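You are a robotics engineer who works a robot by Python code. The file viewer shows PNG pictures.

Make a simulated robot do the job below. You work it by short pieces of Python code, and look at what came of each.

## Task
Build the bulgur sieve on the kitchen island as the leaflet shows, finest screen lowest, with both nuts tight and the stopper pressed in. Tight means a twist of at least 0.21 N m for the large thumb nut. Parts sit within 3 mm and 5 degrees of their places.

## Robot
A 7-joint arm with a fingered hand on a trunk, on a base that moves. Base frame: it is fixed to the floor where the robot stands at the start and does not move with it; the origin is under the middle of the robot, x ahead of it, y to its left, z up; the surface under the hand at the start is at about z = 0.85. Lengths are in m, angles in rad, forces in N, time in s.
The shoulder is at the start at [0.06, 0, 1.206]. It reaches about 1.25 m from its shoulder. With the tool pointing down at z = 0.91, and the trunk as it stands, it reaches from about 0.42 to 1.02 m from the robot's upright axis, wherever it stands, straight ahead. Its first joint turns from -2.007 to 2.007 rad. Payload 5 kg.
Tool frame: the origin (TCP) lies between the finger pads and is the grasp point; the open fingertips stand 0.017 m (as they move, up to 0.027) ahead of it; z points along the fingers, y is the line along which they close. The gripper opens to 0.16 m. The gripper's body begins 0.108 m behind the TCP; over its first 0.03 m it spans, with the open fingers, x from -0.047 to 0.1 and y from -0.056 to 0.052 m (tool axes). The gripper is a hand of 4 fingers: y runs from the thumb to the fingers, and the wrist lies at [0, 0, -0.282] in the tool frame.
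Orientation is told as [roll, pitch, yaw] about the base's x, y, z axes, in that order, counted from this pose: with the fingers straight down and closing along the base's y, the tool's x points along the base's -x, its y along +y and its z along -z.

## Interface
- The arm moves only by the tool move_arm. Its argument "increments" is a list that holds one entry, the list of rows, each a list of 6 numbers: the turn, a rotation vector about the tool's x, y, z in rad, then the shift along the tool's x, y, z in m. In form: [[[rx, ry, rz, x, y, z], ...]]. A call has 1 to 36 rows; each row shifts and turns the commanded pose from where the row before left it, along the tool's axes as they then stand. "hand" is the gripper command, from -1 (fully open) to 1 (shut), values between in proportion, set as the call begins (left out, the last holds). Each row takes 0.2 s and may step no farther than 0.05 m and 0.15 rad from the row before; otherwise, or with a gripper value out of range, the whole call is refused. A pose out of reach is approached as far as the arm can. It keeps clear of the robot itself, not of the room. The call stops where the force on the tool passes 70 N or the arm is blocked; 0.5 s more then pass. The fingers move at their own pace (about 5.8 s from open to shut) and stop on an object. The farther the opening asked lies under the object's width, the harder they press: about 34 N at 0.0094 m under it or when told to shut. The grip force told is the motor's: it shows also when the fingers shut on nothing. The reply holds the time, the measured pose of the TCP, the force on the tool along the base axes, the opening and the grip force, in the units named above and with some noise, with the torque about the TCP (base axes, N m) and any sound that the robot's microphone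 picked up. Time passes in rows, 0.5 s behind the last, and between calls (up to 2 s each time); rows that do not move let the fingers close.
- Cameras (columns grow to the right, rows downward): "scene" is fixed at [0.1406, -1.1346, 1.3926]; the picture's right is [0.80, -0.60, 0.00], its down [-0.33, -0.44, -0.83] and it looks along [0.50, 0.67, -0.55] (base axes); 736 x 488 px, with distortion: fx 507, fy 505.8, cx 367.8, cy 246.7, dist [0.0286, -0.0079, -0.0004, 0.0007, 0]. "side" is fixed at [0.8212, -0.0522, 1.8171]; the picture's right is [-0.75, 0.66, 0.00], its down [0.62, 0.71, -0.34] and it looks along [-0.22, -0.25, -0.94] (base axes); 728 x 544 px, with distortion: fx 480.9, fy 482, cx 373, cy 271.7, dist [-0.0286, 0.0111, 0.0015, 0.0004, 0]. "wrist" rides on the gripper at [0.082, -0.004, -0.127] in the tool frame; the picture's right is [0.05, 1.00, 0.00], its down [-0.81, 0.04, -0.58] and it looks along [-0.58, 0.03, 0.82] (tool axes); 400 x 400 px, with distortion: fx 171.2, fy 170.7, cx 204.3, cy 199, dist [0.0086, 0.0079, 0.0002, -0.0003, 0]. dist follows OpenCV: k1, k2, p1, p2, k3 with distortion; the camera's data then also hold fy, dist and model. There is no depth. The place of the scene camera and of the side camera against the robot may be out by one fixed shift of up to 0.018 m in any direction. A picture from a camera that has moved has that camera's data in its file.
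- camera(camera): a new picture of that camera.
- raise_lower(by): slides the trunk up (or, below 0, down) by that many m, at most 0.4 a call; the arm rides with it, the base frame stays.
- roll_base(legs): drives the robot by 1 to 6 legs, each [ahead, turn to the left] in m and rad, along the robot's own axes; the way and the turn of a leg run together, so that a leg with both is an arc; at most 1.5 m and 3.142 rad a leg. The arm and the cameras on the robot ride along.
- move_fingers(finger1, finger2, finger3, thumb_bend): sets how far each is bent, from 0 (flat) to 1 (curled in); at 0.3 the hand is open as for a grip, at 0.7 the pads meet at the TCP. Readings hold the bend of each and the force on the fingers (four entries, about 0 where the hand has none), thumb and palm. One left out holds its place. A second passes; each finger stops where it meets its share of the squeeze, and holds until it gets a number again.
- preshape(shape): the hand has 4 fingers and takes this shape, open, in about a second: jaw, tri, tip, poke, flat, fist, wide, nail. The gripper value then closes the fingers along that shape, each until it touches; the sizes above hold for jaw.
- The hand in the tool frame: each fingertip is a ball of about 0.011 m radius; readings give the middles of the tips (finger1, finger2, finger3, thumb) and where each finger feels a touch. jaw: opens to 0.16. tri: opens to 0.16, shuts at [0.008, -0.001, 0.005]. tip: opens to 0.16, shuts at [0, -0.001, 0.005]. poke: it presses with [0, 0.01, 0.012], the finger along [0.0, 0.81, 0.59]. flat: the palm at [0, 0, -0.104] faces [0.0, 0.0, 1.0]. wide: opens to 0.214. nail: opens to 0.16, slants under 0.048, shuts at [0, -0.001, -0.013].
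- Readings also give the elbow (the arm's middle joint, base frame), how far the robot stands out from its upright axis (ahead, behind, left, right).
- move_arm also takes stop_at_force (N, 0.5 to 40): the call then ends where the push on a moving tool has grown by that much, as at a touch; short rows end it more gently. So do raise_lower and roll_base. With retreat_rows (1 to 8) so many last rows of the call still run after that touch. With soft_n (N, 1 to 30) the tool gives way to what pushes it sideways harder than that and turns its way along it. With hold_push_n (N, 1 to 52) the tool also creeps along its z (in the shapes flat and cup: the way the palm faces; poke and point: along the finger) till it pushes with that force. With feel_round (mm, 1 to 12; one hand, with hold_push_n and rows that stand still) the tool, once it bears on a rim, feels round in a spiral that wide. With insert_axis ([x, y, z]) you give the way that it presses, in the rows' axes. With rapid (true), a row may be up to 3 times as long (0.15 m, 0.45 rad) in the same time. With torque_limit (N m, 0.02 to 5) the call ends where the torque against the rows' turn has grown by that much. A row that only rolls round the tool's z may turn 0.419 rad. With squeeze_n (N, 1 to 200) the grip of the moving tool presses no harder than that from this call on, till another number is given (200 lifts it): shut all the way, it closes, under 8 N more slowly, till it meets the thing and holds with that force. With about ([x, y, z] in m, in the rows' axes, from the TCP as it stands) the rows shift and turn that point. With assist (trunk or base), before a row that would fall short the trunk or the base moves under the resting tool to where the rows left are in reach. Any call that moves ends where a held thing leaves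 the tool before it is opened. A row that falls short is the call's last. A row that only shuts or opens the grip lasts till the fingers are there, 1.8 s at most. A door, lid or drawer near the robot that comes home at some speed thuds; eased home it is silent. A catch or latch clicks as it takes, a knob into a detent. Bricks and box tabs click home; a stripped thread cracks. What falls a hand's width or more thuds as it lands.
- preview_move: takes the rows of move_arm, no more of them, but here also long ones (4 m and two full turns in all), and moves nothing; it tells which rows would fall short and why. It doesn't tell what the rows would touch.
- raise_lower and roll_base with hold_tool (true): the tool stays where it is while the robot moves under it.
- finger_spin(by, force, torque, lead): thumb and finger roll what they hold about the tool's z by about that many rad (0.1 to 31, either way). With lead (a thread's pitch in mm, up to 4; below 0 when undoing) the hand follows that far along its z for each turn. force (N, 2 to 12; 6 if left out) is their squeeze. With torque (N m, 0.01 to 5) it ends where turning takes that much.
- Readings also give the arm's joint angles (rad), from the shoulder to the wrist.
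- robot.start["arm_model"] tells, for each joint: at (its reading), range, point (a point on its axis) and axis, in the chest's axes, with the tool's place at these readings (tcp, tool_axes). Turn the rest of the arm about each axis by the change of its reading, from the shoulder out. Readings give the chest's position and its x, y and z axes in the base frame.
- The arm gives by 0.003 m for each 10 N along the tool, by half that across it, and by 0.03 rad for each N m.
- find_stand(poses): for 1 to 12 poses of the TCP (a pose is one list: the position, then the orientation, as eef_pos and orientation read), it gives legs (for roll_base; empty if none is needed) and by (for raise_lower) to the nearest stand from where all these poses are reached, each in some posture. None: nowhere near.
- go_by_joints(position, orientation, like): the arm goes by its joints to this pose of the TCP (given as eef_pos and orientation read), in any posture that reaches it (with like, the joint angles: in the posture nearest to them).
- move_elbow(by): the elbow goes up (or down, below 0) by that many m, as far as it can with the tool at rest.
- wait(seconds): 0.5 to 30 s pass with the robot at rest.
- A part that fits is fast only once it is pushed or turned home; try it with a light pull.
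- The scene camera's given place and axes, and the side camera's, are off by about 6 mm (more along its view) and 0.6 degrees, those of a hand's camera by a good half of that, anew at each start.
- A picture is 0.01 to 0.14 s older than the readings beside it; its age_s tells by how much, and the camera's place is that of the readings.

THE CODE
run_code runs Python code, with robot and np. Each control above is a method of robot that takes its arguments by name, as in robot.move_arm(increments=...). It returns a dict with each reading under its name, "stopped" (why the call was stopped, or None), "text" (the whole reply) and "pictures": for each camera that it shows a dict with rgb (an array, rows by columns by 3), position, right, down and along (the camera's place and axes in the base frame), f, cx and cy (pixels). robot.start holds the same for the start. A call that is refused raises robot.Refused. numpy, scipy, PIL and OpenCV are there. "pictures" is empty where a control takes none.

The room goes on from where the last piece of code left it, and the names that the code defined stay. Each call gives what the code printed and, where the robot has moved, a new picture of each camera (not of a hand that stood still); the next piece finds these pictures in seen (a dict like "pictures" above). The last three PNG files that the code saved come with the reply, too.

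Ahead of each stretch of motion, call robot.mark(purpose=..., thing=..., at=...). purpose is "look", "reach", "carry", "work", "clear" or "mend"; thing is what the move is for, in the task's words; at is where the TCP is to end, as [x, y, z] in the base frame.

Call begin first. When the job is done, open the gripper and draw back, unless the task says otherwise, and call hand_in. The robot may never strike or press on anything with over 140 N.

Request:
begin()

```text
The code runs in /workdir/runs/start0.
clock: 0.0
eef_pos: [0.5538, -0.3731, 1.0899]
orientation: [-0.001, 0.0, -0.001]
force: [0.1, -0.1, 0.7]
moment: [0.01, 0.0, -0.03]
grip_width: 0.16
grasp_force: 0.0
shape: jaw
bend: [0.3, 0.3, 0.3, 0.3]
finger forces: [0.0, 0.0, 0.1, 0.0, 0.0, 0.0]
fingertips: [[0.0305, 0.0901, 0.0065], [0.0002, 0.0899, 0.0066], [-0.0311, 0.0904, 0.0073], [0.0003, -0.0924, 0.0043]]
joint angles: [1.004, 0.459, 0.452, 1.869, -0.255, 0.869, -1.998]
elbow: [0.2134, -0.2069, 1.6379]
trunk travel left (down, up): [-0.561, 0.429]
robot x, y, heading: [0.0006, -0.0003, 0.002]
stands out: [0.62, 0.31, 0.35, 0.48]
chest position: [-0.0012, 0.0006, 1.2057]
chest axes: [[1.0, 0.0, -0.0001], [0.0, 1.0, 0.0001], [0.0001, -0.0001, 1.0]]
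at 0 s; pictures: scene, wrist, side
```

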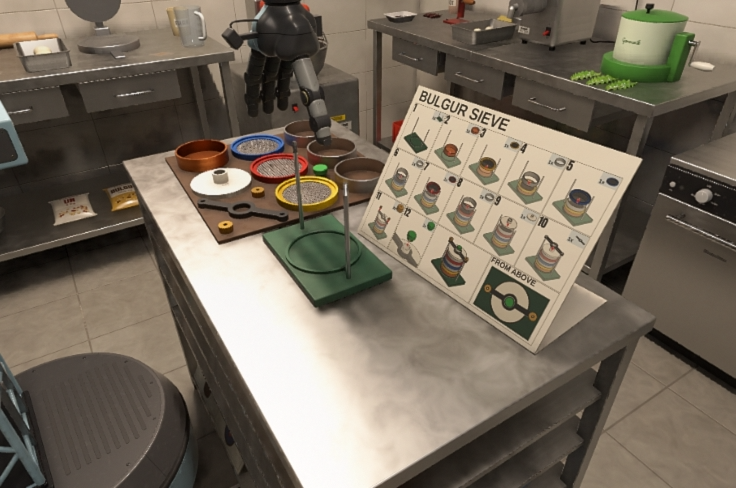

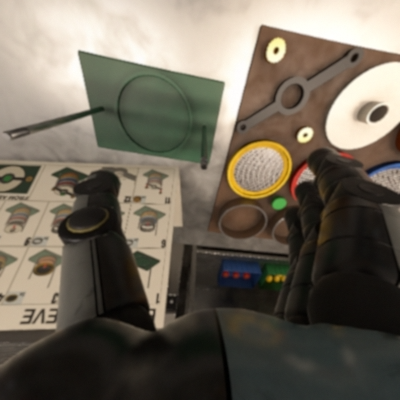

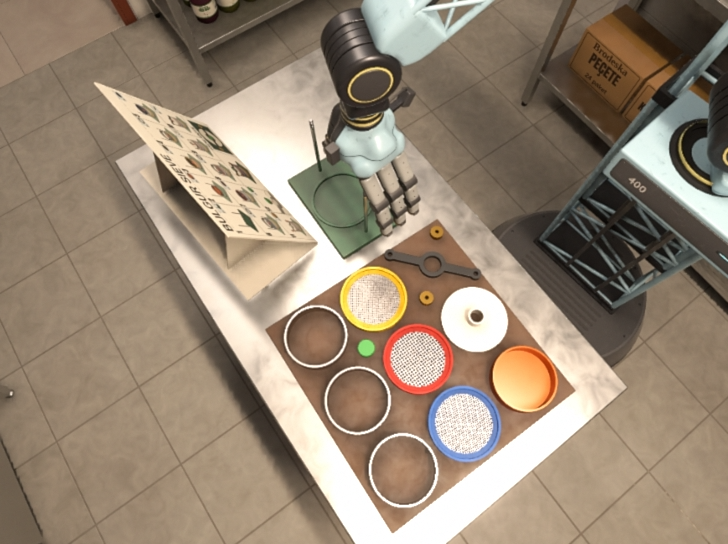

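```python
import cv2, os
from PIL import Image
print(robot.start.keys())
P=robot.start['pictures']
for k,v in P.items():
    print(k,{a:(b if a!='rgb' else b.shape) for a,b in v.items()})
print(robot.start['arm_model'])
def crop(img,x0,y0,x1,y1,s,name):
    c=img[y0:y1,x0:x1]
    c=cv2.resize(c,None,fx=s,fy=s,interpolation=cv2.INTER_CUBIC)
    Image.fromarray(np.clip(c,0,255).astype(np.uint8)).save(name)
def avg(cam,n=8):
    ims=[robot.camera(camera=cam)['pictures'][cam] for i in range(n)]
    d=dict(ims[-1]); d['rgb']=np.mean([i['rgb'].astype(np.float32) for i in ims],0)
    return d
SC0=avg('scene',12); SD0=avg('side',12); WR0=avg('wrist',12)
crop(SC0['rgb'],350,75,650,360,4,'leaf.png')
crop(SD0['rgb'],260,210,590,540,3.5,'mat.png')
crop(SC0['rgb'],160,100,400,320,5,'mat2.png')
```

```text
dict_keys(['stopped', 'text', 'clock', 'eef_pos', 'orientation', 'force', 'moment', 'grip_width', 'grasp_force', 'shape', 'bend', 'finger forces', 'fingertips', 'joint angles', 'elbow', 'trunk travel left (down, up)', 'robot x, y, heading', 'stands out', 'chest position', 'chest axes', 'pictures', 'arm_model'])
scene {'position': array([ 0.1406, -1.1346,  1.3926]), 'right': array([ 0.7995, -0.6006,  0.    ]), 'down': array([-0.3316, -0.4414, -0.8338]), 'along': array([ 0.5008,  0.6667, -0.5521]), 'f': 507.0, 'cx': 367.8, 'cy': 246.7, 'fy': 505.8, 'dist': array([ 0.0286, -0.0079, -0.0004,  0.0007,  0.    ]), 'model': 'radial', 'age_s': 0.101, 'rgb': (488, 736, 3)}
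wrist {'position': array([ 0.4729, -0.3767,  1.215 ]), 'right': array([-5.170e-02,  9.987e-01,  3.000e-04]), 'down': array([0.8154, 0.042 , 0.5774]), 'along': array([ 0.5766,  0.0301, -0.8165]), 'f': 171.2, 'cx': 204.3, 'cy': 199.0, 'fy': 170.7, 'dist': array([ 0.0086,  0.0079,  0.0002, -0.0003,  0.    ]), 'model': 'radial', 'age_s': 0.037, 'rgb': (400, 400, 3)}
side {'position': array([ 0.8212, -0.0522,  1.8171]), 'right': array([-0.7503,  0.6611,  0.    ]), 'down': array([ 0.6221,  0.7061, -0.3382]), 'along': array([-0.2236, -0.2537, -0.9411]), 'f': 480.9, 'cx': 373.0, 'cy': 271.7, 'fy': 482.0, 'dist': array([-0.0286,  0.0111,  0.0015,  0.0004,  0.    ]), 'model': 'radial', 'age_s': 0.106, 'rgb': (544, 728, 3)}
{'at': [1.00391, 0.4585, 0.45169, 1.87012, -0.25429, 0.86952, -1.9984], 'range': [[-1.95477, 1.95477], [-0.31416, 2.70526], [-2.56563, 2.56563], [0.03491, 2.56563], [-2.86234, 2.86234], [-2.00713, 2.00713], [-3.00197, 3.00197]], 'point': [[0.0599, 0.0001, -0.0999], [0.0599, 0.0001, 0.0001], [0.0955, -0.0558, 0.1344], [0.2132, -0.2055, 0.4305], [0.3358, -0.2733, 0.3674], [0.5538, -0.3724, 0.1654], [0.5538, -0.3724, 0.0954]], 'axis': [[0.0001, -0.0001, -1.0], [0.8436, 0.537, 0.0], [0.2376, -0.3733, 0.8968], [0.5489, 0.8133, 0.1931], [0.6958, -0.3164, -0.6448], [0.4146, 0.91, 0.0008], [0.0008, 0.0006, -1.0]], 'slides': [False, False, False, False, False, False, False], 'tcp': [0.554, -0.3723, -0.1164], 'tool_axes': [[-1.0, 0.0, -0.0008], [0.0, 1.0, 0.0006], [0.0008, 0.0006, -1.0]]}
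at 0 s; pictures: leaf.png, mat.png, mat2.png
```

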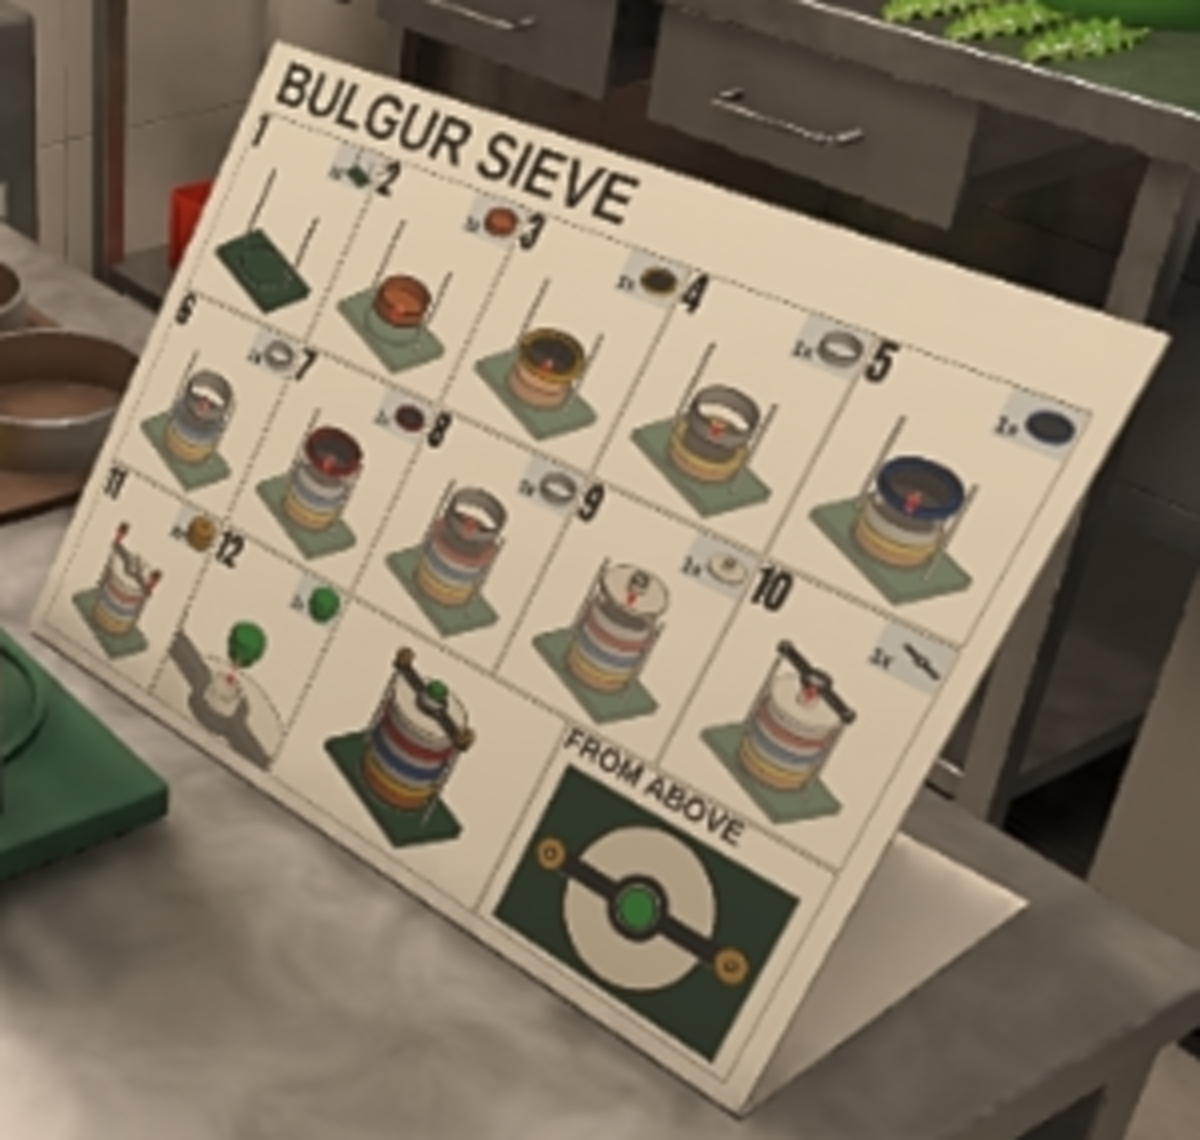

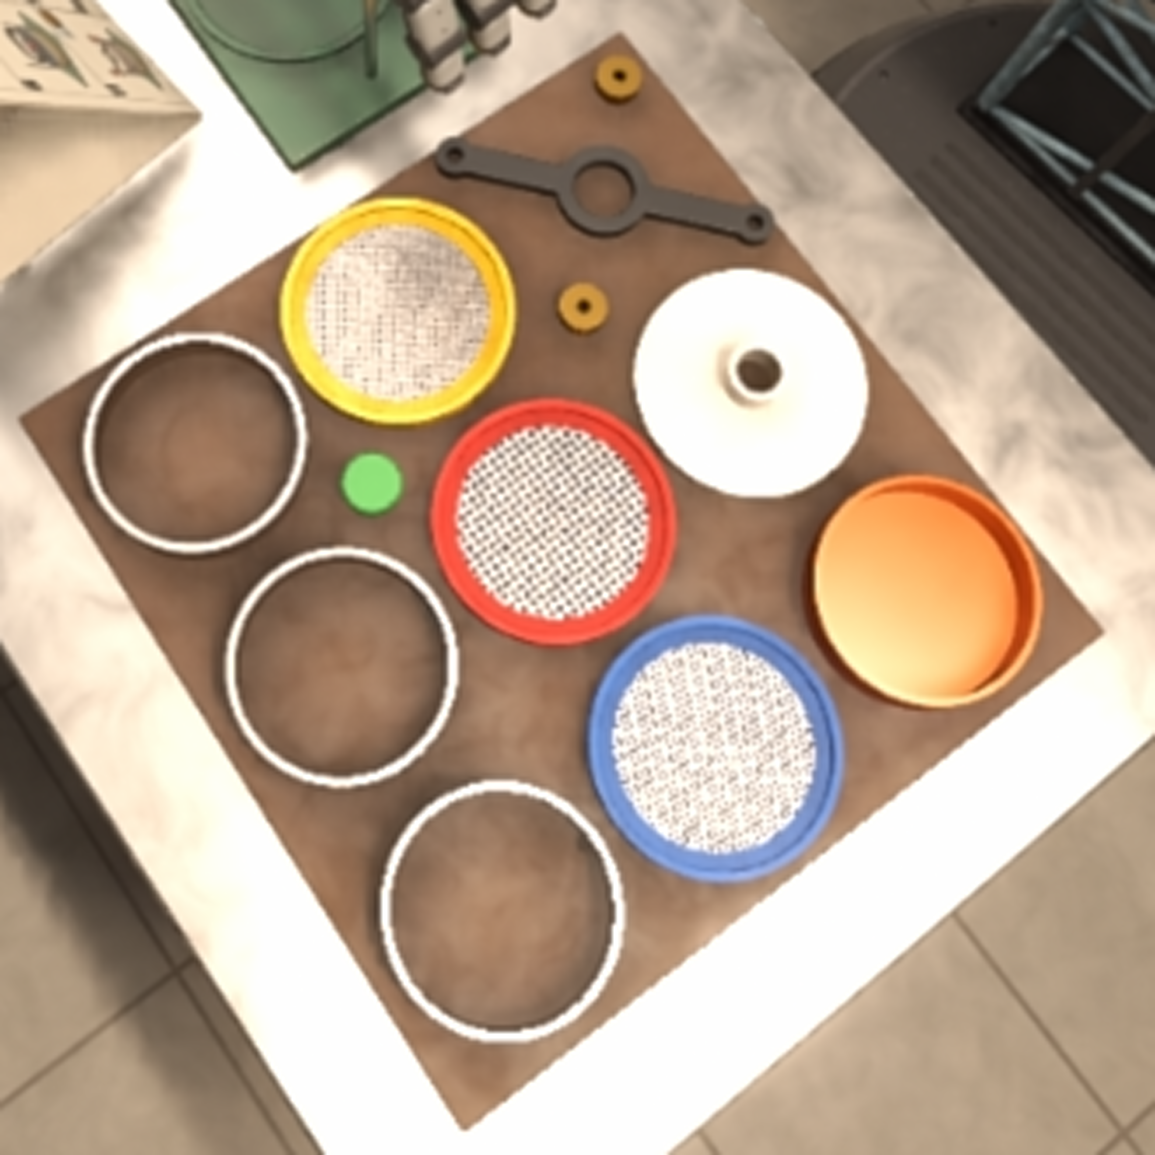

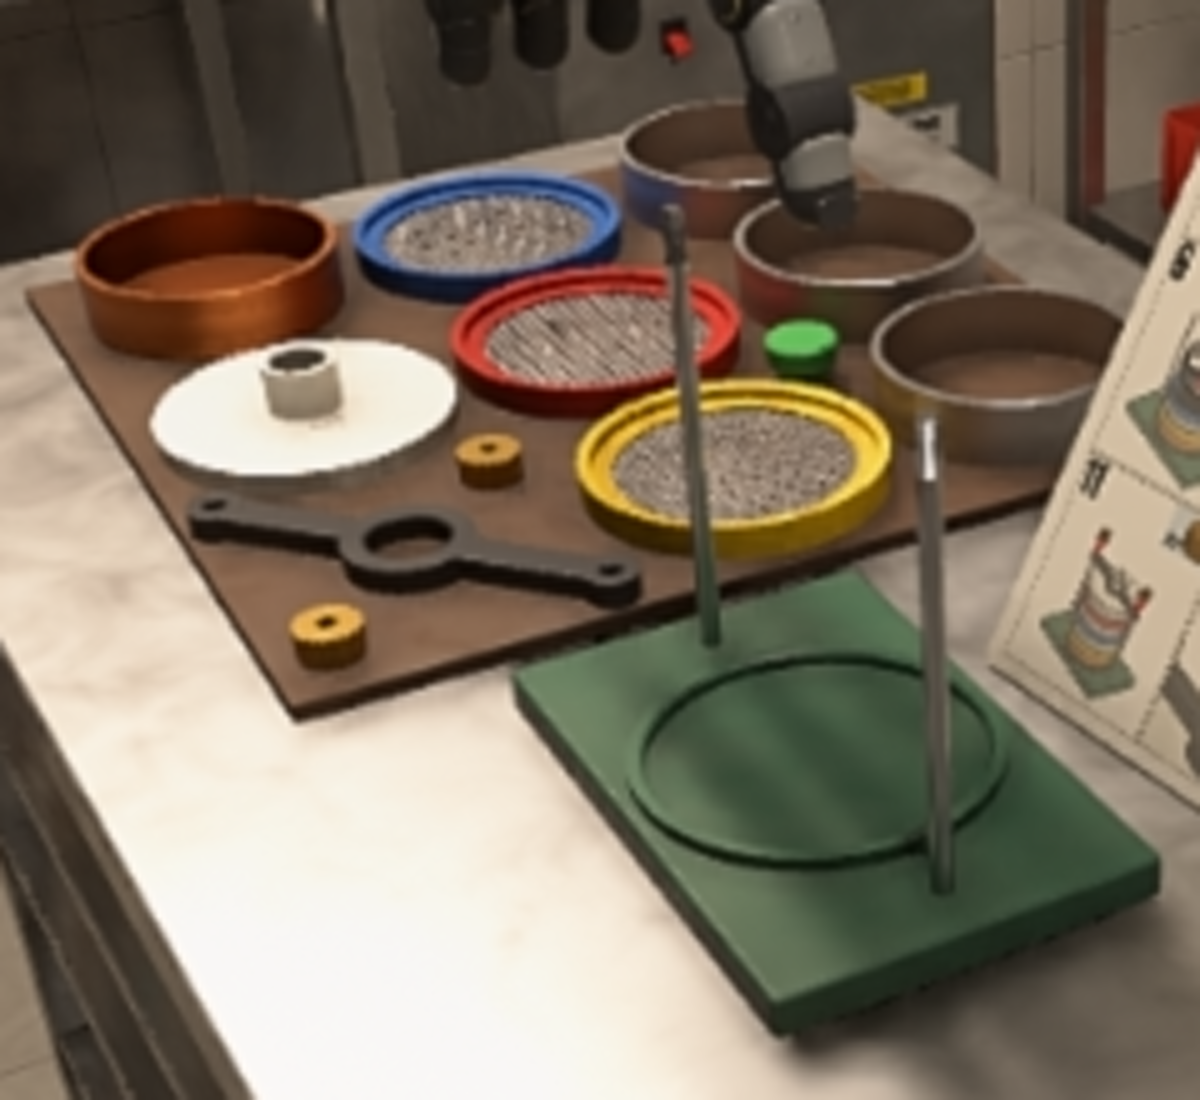

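```python
src=np.float32([[350+277/4,75+42/4],[350+1170/4,75+338/4],[350+742/4,75+1115/4],[350+30/4,75+630/4]])-0.375
W,H=1600,1130
M=cv2.getPerspectiveTransform(src,np.float32([[0,0],[W,0],[W,H],[0,H]]))
r=cv2.warpPerspective(SC0['rgb'],M,(W,H),flags=cv2.INTER_LANCZOS4)
Image.fromarray(np.clip(r,0,255).astype(np.uint8)).save('leaf.png')
crop(WR0['rgb'],0,0,400,400,3,'wr.png')
crop(SD0['rgb'],270,90,450,270,6,'sd.png')
```

```text
at 0 s; pictures: leaf.png, wr.png, sd.png
```

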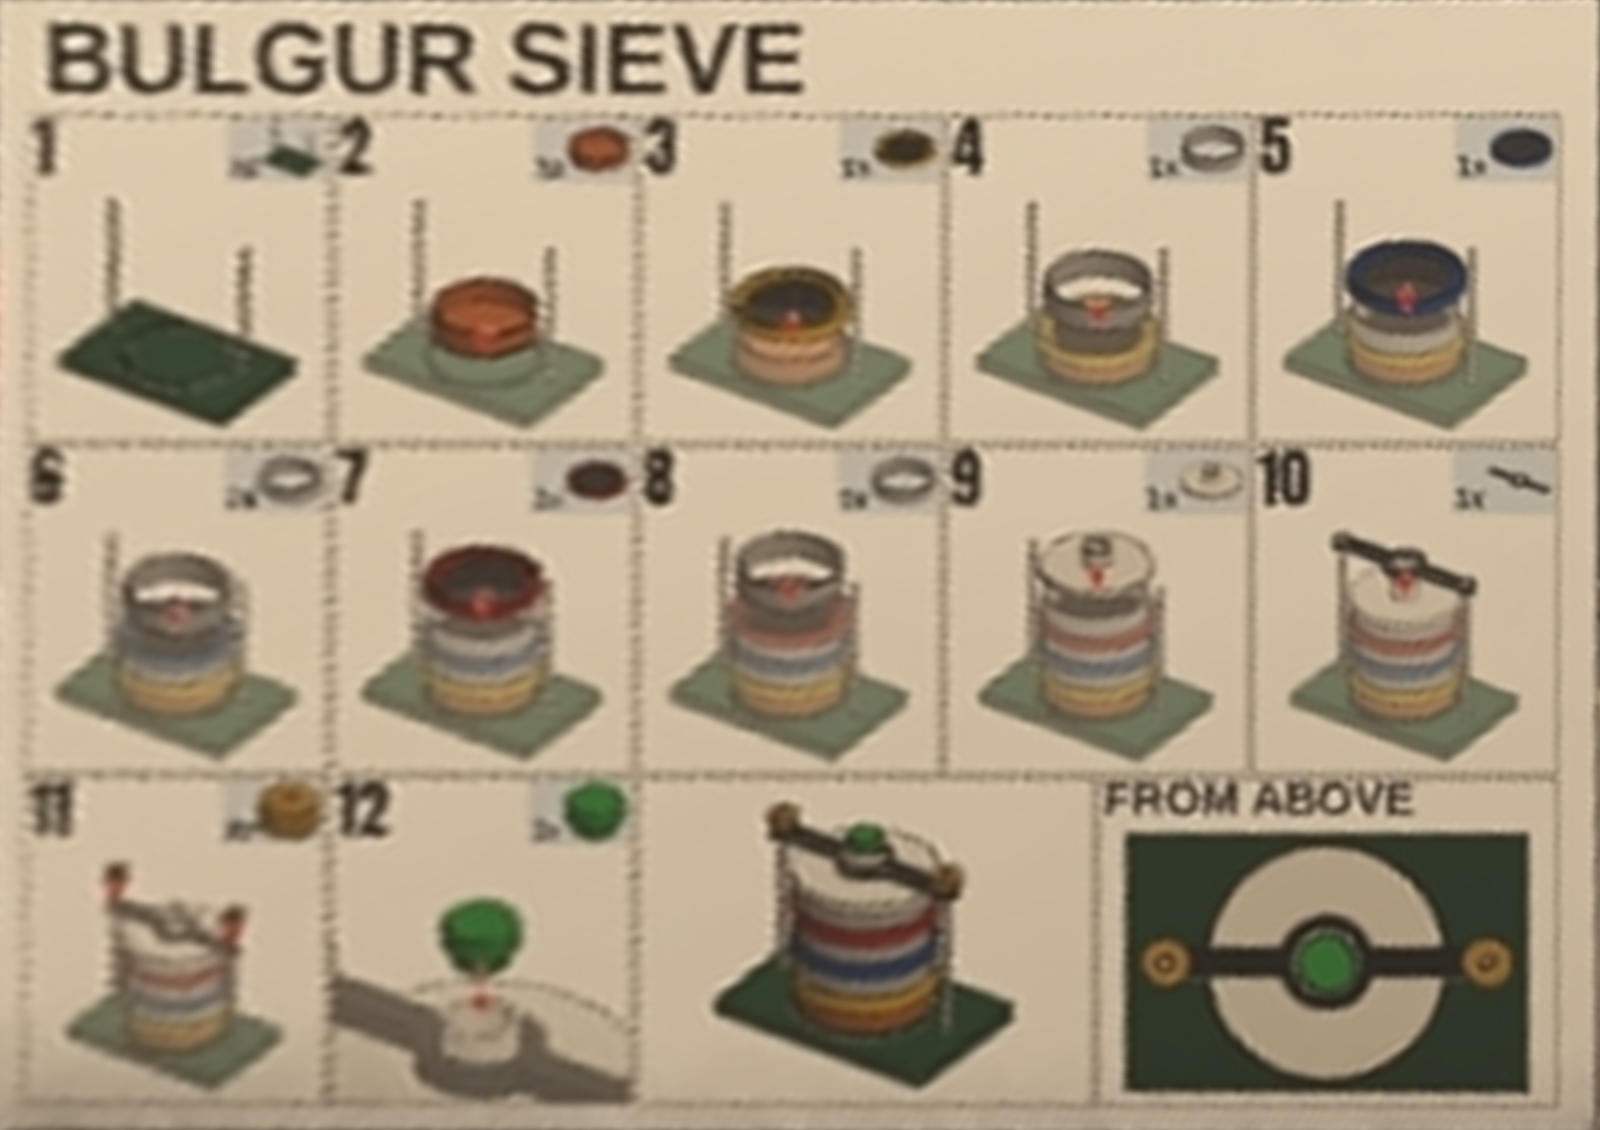

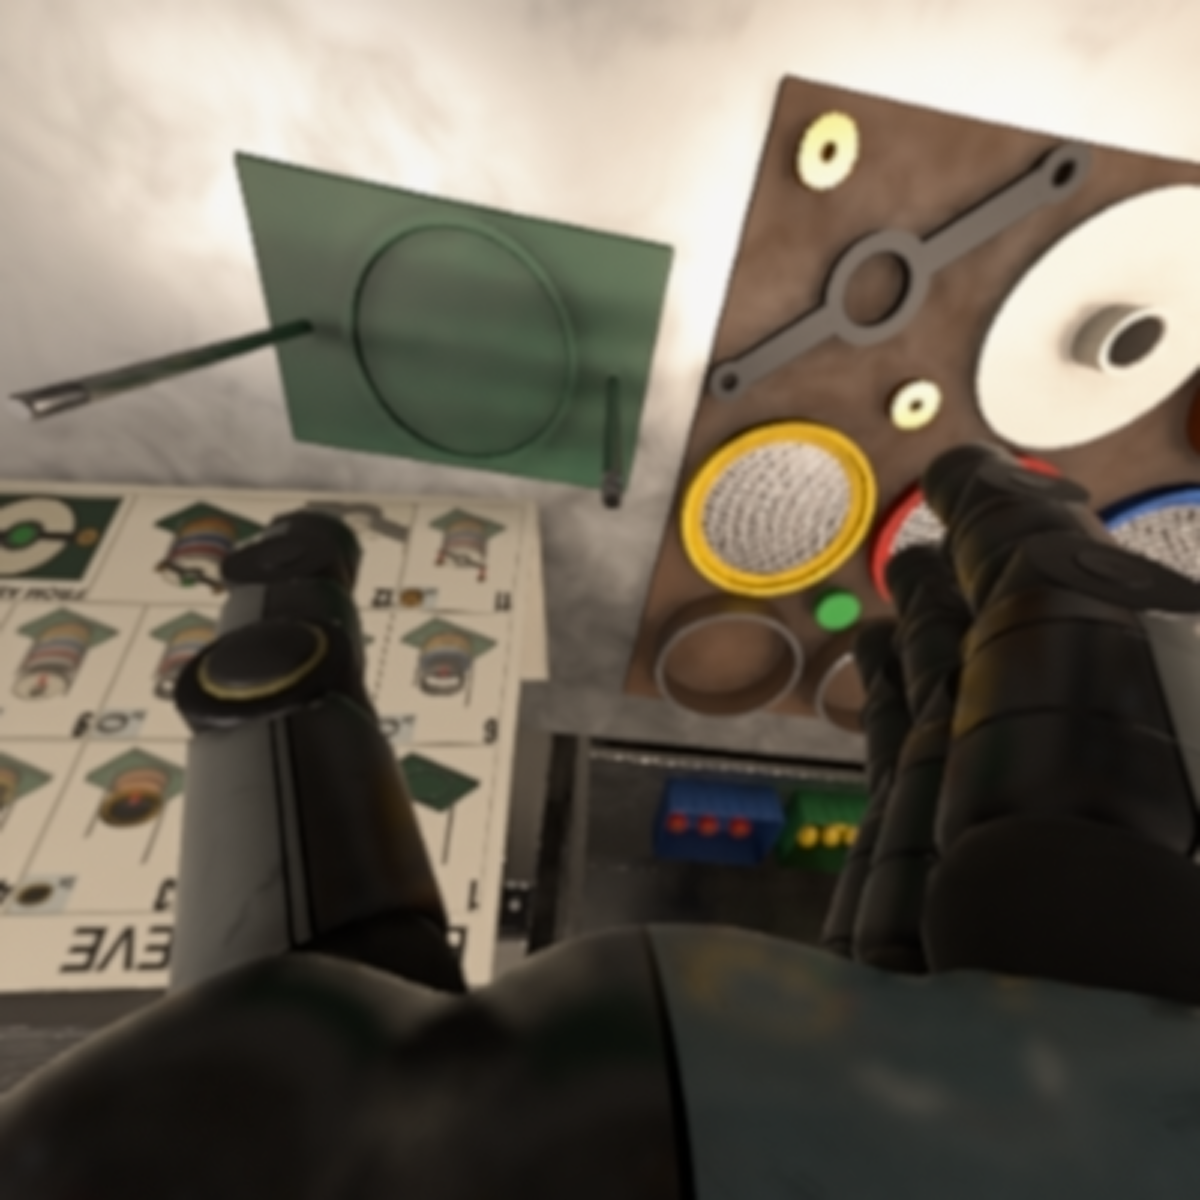

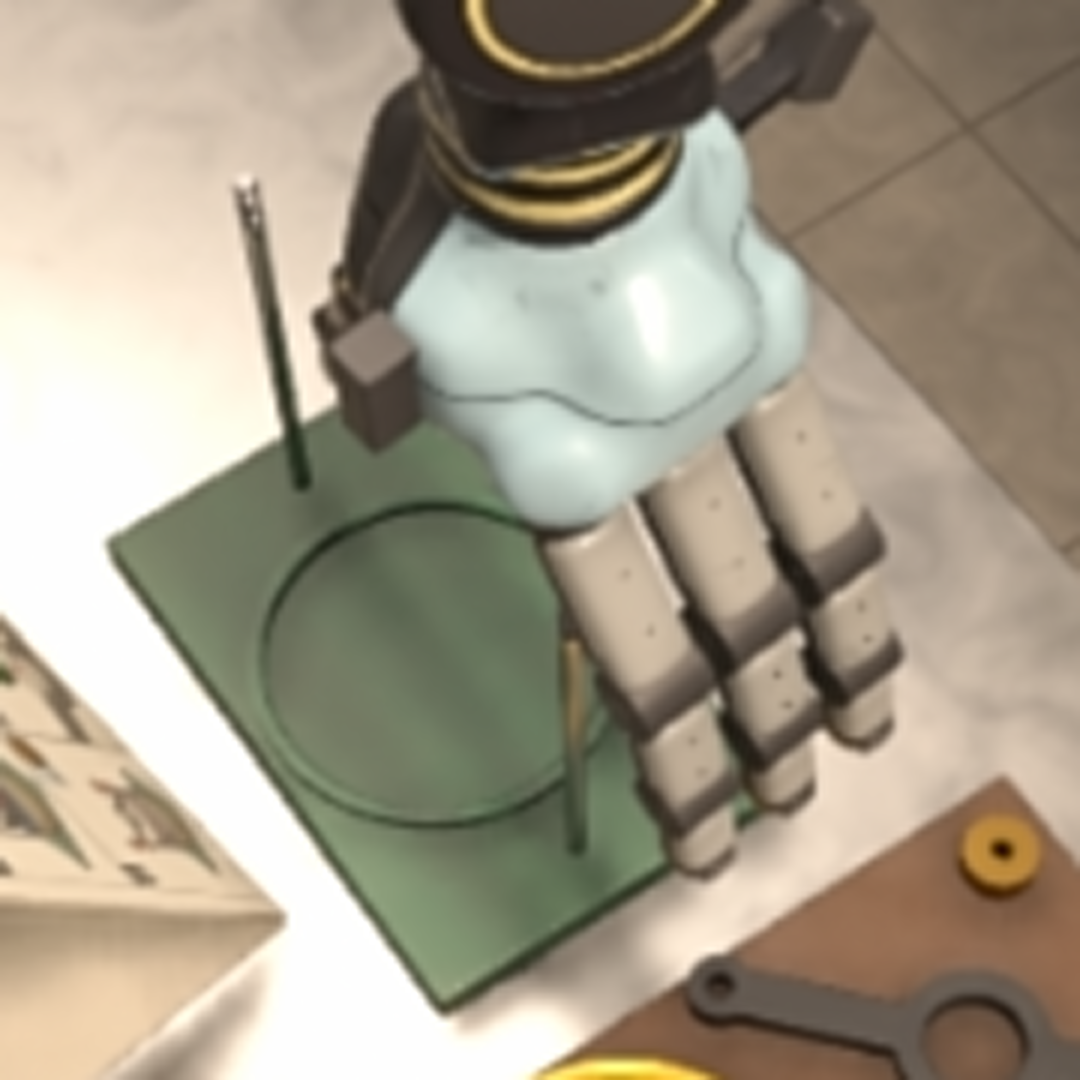

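```python
from scipy.spatial.transform import Rotation as Rot
from scipy.optimize import least_squares
from scipy.ndimage import map_coordinates, gaussian_filter
class Cam:
    def __init__(s,d):
        s.p=np.array(d['position'],float); R=np.array([d['right'],d['down'],d['along']],float).T
        U,_,Vt=np.linalg.svd(R); s.R=U@Vt
        s.fx=d['f'];s.fy=d.get('fy',d['f']);s.cx=d['cx'];s.cy=d['cy'];s.dist=np.array(d['dist'],float); s.img=np.asarray(d['rgb'],np.float32)
    def copy(s):
        import copy; return copy.copy(s)
    def adj(s,x):
        c=s.copy(); c.p=s.p+x[:3]; c.R=Rot.from_rotvec(x[3:6]).as_matrix()@s.R; return c
    def proj(s,X):
        X=np.atleast_2d(X); q=(X-s.p)@s.R; x=q[:,0]/q[:,2]; y=q[:,1]/q[:,2]
        k1,k2,p1,p2,k3=s.dist; r2=x*x+y*y; f=1+k1*r2+k2*r2*r2+k3*r2**3
        xd=x*f+2*p1*x*y+p2*(r2+2*x*x); yd=y*f+p1*(r2+2*y*y)+2*p2*x*y
        return np.c_[s.fx*xd+s.cx,s.fy*yd+s.cy]
    def ray(s,uv):
        uv=np.atleast_2d(np.array(uv,float)); K=np.array([[s.fx,0,s.cx],[0,s.fy,s.cy],[0,0,1]])
        n=cv2.undistortPointsIter(uv.reshape(-1,1,2),K,s.dist,None,None,(3,50,1e-10)).reshape(-1,2) if hasattr(cv2,'undistortPointsIter') else cv2.undistortPoints(uv.reshape(-1,1,2),K,s.dist).reshape(-1,2)
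        d=np.c_[n,np.ones(len(n))]@s.R.T; return d/np.linalg.norm(d,axis=1)[:,None]
    def onz(s,uv,z):
        d=s.ray(uv); return s.p+d*((z-s.p[2])/d[:,2])[:,None]
def tri(obs):
    A=np.zeros((3,3));b=np.zeros(3)
    for c,uv in obs:
        d=c.ray(uv)[0]; M=np.eye(3)-np.outer(d,d); A+=M;b+=M@c.p
    X=np.linalg.solve(A,b); return X
np.set_printoptions(precision=4,suppress=True,linewidth=160)
sc0,sd0,wr0=Cam(SC0),Cam(SD0),Cam(WR0)
def un(x,y,x0,y0,s): return (x0+(x+.5)/s-.5,y0+(y+.5)/s-.5)
S=lambda x,y:un(x,y,160,100,5); D=lambda x,y:un(x,y,260,210,3.5); D2=lambda x,y:un(x,y,270,90,6); Wp=lambda x,y:un(x,y,0,0,3)
pts={
'nutA':dict(sc=S(327,622),sd=D(619,75),wr=Wp(828,151)),
'nutB':dict(sc=S(488,447),sd=D(583,306),wr=Wp(916,405)),
'barH1':dict(sc=S(611,570),sd=D(454,154),wr=Wp(729,383)),
'barH2':dict(sc=S(214,505),sd=D(755,221),wr=Wp(1064,171)),
'barC':dict(sc=S(408,536),sd=D(604,188),wr=Wp(876,288)),
'lidtop':dict(sc=S(299,359),sd=D(759,370),wr=Wp(1136,340)),
'stop':dict(sc=S(801,335),sd=D(372,483),wr=Wp(838,611)),
'matA':dict(sc=S(298,712),sd=D(622,32),wr=Wp(785,74)),
'matB':dict(sc=S(25,290),sd=D(1105,631)),
'matC':dict(sd=D(19,417),wr=Wp(624,692)),
'rod1b':dict(sc=S(711,644),sd=D2(577,850),wr=Wp(612,379)),
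'rod2b':dict(sc=S(942,889),sd=D2(302,486),wr=Wp(308,326)),
'rod1t':dict(sc=S(672,208),sd=D2(572,645),wr=Wp(612,497)),
'rod2t':dict(sc=S(928,420),sd=D2(245,183),wr=Wp(25,406)),
'b1':dict(sc=S(513,675),wr=Wp(674,248)),
'b2':dict(sc=S(853,567),sd=D2(445,1003)),
'b3':dict(sc=S(1160,858),sd=D2(108,545),wr=Wp(295,438)),
'b4':dict(sc=S(782,1003),wr=Wp(236,154)),
}
cams={'sc':sc0,'sd':sd0,'wr':wr0}
for k,o in pts.items():
    X=tri([(cams[c],uv) for c,uv in o.items()])
    print(k,X,{c:np.round(cams[c].proj(X)[0]-uv,1) for c,uv in o.items()})
names=list(pts)
def res(x):
    cs={'sc':sc0.adj(x[0:6]+np.r_[x[18:21],0,0,0]),'sd':sd0.adj(x[6:12]+np.r_[x[18:21],0,0,0]),'wr':wr0.adj(x[12:18])}
    r=[x[0:3]/.005,x[3:6]/.007,x[6:9]/.005,x[9:12]/.007,x[12:15]/.0025,x[15:18]/.004,x[18:21]/.008]
    for i,k in enumerate(names):
        for c,uv in pts[k].items(): r.append((cs[c].proj(x[21+3*i:24+3*i])[0]-uv)/.4)
    return np.concatenate(r)
x0=np.r_[np.zeros(21),np.concatenate([tri([(cams[c],uv) for c,uv in pts[k].items()]) for k in names])]
s=least_squares(res,x0,loss='soft_l1'); xb=s.x; print(s.cost,xb[:21].reshape(-1,3))
for i,k in enumerate(names): print(k,xb[21+3*i:24+3*i])
print(np.round(res(xb)[21:]*.4,1))
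```

```text
nutA [ 0.4343 -0.2791  0.8799] {'sc': array([ 1.2, -1.4]), 'sd': array([2.2, 1.2]), 'wr': array([-3.6, -1.2])}
nutB [ 0.5506 -0.1882  0.8831] {'sc': array([ 1.3, -0.7]), 'sd': array([2.6, 0.1]), 'wr': array([-2.2,  0.1])}
barH1 [ 0.5439 -0.3074  0.8785] {'sc': array([ 0.7, -1.2]), 'sd': array([2.4, 1.2]), 'wr': array([-3. , -0.2])}
barH2 [ 0.4376 -0.1593  0.8788] {'sc': array([ 1.9, -1. ]), 'sd': array([2.3, 0.4]), 'wr': array([-2.7, -1.2])}
barC [ 0.4903 -0.2334  0.8788] {'sc': array([ 1.2, -0.9]), 'sd': array([2.3, 0.4]), 'wr': array([-2.6, -0.2])}
lidtop [ 0.5075 -0.0941  0.9016] {'sc': array([ 1.7, -0.5]), 'sd': array([ 2.3, -0.3]), 'wr': array([-1.8, -0.3])}
stop [ 0.7101 -0.1903  0.8908] {'sc': array([0.4, 0.5]), 'sd': array([ 3. , -0.1]), 'wr': array([-1.5,  1.6])}
matA [ 0.4065 -0.3035  0.8614] {'sc': array([ 0.1, -1.6]), 'sd': array([1.6, 1.7]), 'wr': array([-4.3, -1. ])}
matB [0.4555 0.1358 0.8654] {'sc': array([2.3, 0.6]), 'sd': array([ 2.8, -0.9])}
matC [ 0.8368 -0.3547  0.8633] {'sd': array([3.2, 1.8]), 'wr': array([-2.3,  1.1])}
rod1b [ 0.5469 -0.3796  0.876 ] {'sc': array([ 0.2, -0.7]), 'sd': array([2.3, 1.4]), 'wr': array([-3. ,  0.5])}
rod2b [ 0.5278 -0.5616  0.8724] {'sc': array([-0.5,  0. ]), 'sd': array([1.4, 2.3]), 'wr': array([-4.1,  0.1])}
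rod1t [ 0.5508 -0.3738  1.0493] {'sc': array([1.2, 1.2]), 'sd': array([ 2.7, -0.9]), 'wr': array([-0.5,  3.4])}
rod2t [ 0.5275 -0.5631  1.0495] {'sc': array([0.1, 0.5]), 'sd': array([1.3, 3.2]), 'wr': array([-11.2,  -0.4])}
b1 [ 0.478  -0.343   0.8676] {'sc': array([-0.2,  0. ]), 'wr': array([-0.1,  0.3])}
b2 [ 0.6211 -0.3697  0.8793] {'sc': array([ 0.7, -0. ]), 'sd': array([ 0.7, -0.1])}
b3 [ 0.598  -0.5913  0.871 ] {'sc': array([-1.1,  0.5]), 'sd': array([1.3, 2.2]), 'wr': array([-3.6,  1. ])}
b4 [ 0.4546 -0.5721  0.8646] {'sc': array([-1.6,  0.5]), 'wr': array([-0.2,  2.1])}
31.762065122239097 [[ 0.0008  0.0014 -0.0015]
 [-0.0015  0.0156 -0.0085]
 [ 0.0005  0.0011  0.0018]
 [ 0.0048  0.0019  0.0035]
 [-0.0003 -0.0006 -0.0001]
 [-0.0014 -0.0027  0.0005]
 [ 0.0035  0.0095  0.0006]]
nutA [ 0.435  -0.2725  0.8719]
nutB [ 0.5531 -0.1794  0.8725]
barH1 [ 0.5457 -0.3011  0.8688]
barH2 [ 0.4385 -0.1505  0.8702]
barC [ 0.4916 -0.2258  0.8693]
lidtop [ 0.5095 -0.0836  0.8919]
stop [ 0.7155 -0.1815  0.8788]
matA [ 0.4065 -0.297   0.8539]
matB [0.4585 0.1493 0.8583]
matC [ 0.8428 -0.3494  0.8547]
rod1b [ 0.5484 -0.3747  0.8673]
rod2b [ 0.5284 -0.5579  0.867 ]
rod1t [ 0.5497 -0.3739  1.0445]
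rod2t [ 0.5287 -0.5596  1.0451]
b1 [ 0.4781 -0.3436  0.8654]
b2 [ 0.6236 -0.3605  0.8683]
b3 [ 0.5987 -0.588   0.865 ]
b4 [ 0.4532 -0.5722  0.8649]
[ 0.1 -0.2  0.1  0.2 -0.2 -0.2  0.2 -0.1  0.2 -0.  -0.  -0.1  0.3 -0.3  0.1  0.3 -0.2 -0.5  0.1 -0.1  0.1  0.  -0.  -0.1  0.1  0.2  0.1 -0.2  0.1  0.1 -0.3
  0.  -0.  -0.  -0.   0.1 -0.   0.2  0.  -0.1  0.1  0.3 -0.9 -0.2 -0.2  0.6 -0.3 -0.  -0.1 -0.  -0.1  0.   0.2  0.1 -0.3  0.1  0.3  0.1  0.2 -0.2  0.1  0.
  0.3 -0.1 -0.  -0.2  0.2 -0.3 -0.1  1.4 -0.1 -5.7  0.3  0.3  0.  -0.2 -0.3  0.7 -0.1 -0.2  0.1 -0.   0.1 -0.1 -0.2  0.  -0.2  0.   0.   0.  -0.1 -0.4  0.3
  0.  -0.6  0.1 -0.1  0.3]
at 0 s; pictures: none, as the robot has not moved
```

```python
def zoom(img,x0,y0,x1,y1,s,gam=1.0):
    c=np.clip(img[y0:y1,x0:x1].astype(np.float32),0,255)
    c=255*(c/255)**gam
    return np.clip(cv2.resize(c,None,fx=s,fy=s,interpolation=cv2.INTER_LANCZOS4),0,255).astype(np.uint8)
Image.fromarray(zoom(SC0['rgb'],170,130,300,240,10,.75)).save('a.png')
Image.fromarray(zoom(SC0['rgb'],265,115,395,225,10,.75)).save('b.png')
Image.fromarray(np.hstack([zoom(SC0['rgb'],280,135,310,185,14,.75),zoom(SC0['rgb'],330,175,360,225,14,.75),zoom(WR0['rgb'],0,105,50,155,14,.75)])).save('c.png')
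R0=np.diag([-1.,1,-1])
def Rtool(o): return Rot.from_euler('xyz',o).as_matrix()@R0
rs=[robot.camera(camera='wrist') for i in range(20)]
print(rs[0].keys()); print(rs[0]['text'])
print(np.array([r['pictures']['wrist']['position'] for r in rs]).std(0),np.array([r['pictures']['wrist']['position'] for r in rs]).mean(0))
print(np.array([r['pictures']['wrist']['along'] for r in rs]).std(0))
print(np.array([r['pictures']['wrist']['rgb'] for r in rs]).astype(float).std(0).mean())
```

```text
dict_keys(['stopped', 'text', 'taken', 'pictures'])
taken
[0. 0. 0.] [ 0.4729 -0.3767  1.215 ]
[0. 0. 0.]
4.763071713912491
at 0 s; pictures: a.png, b.png, c.png
```

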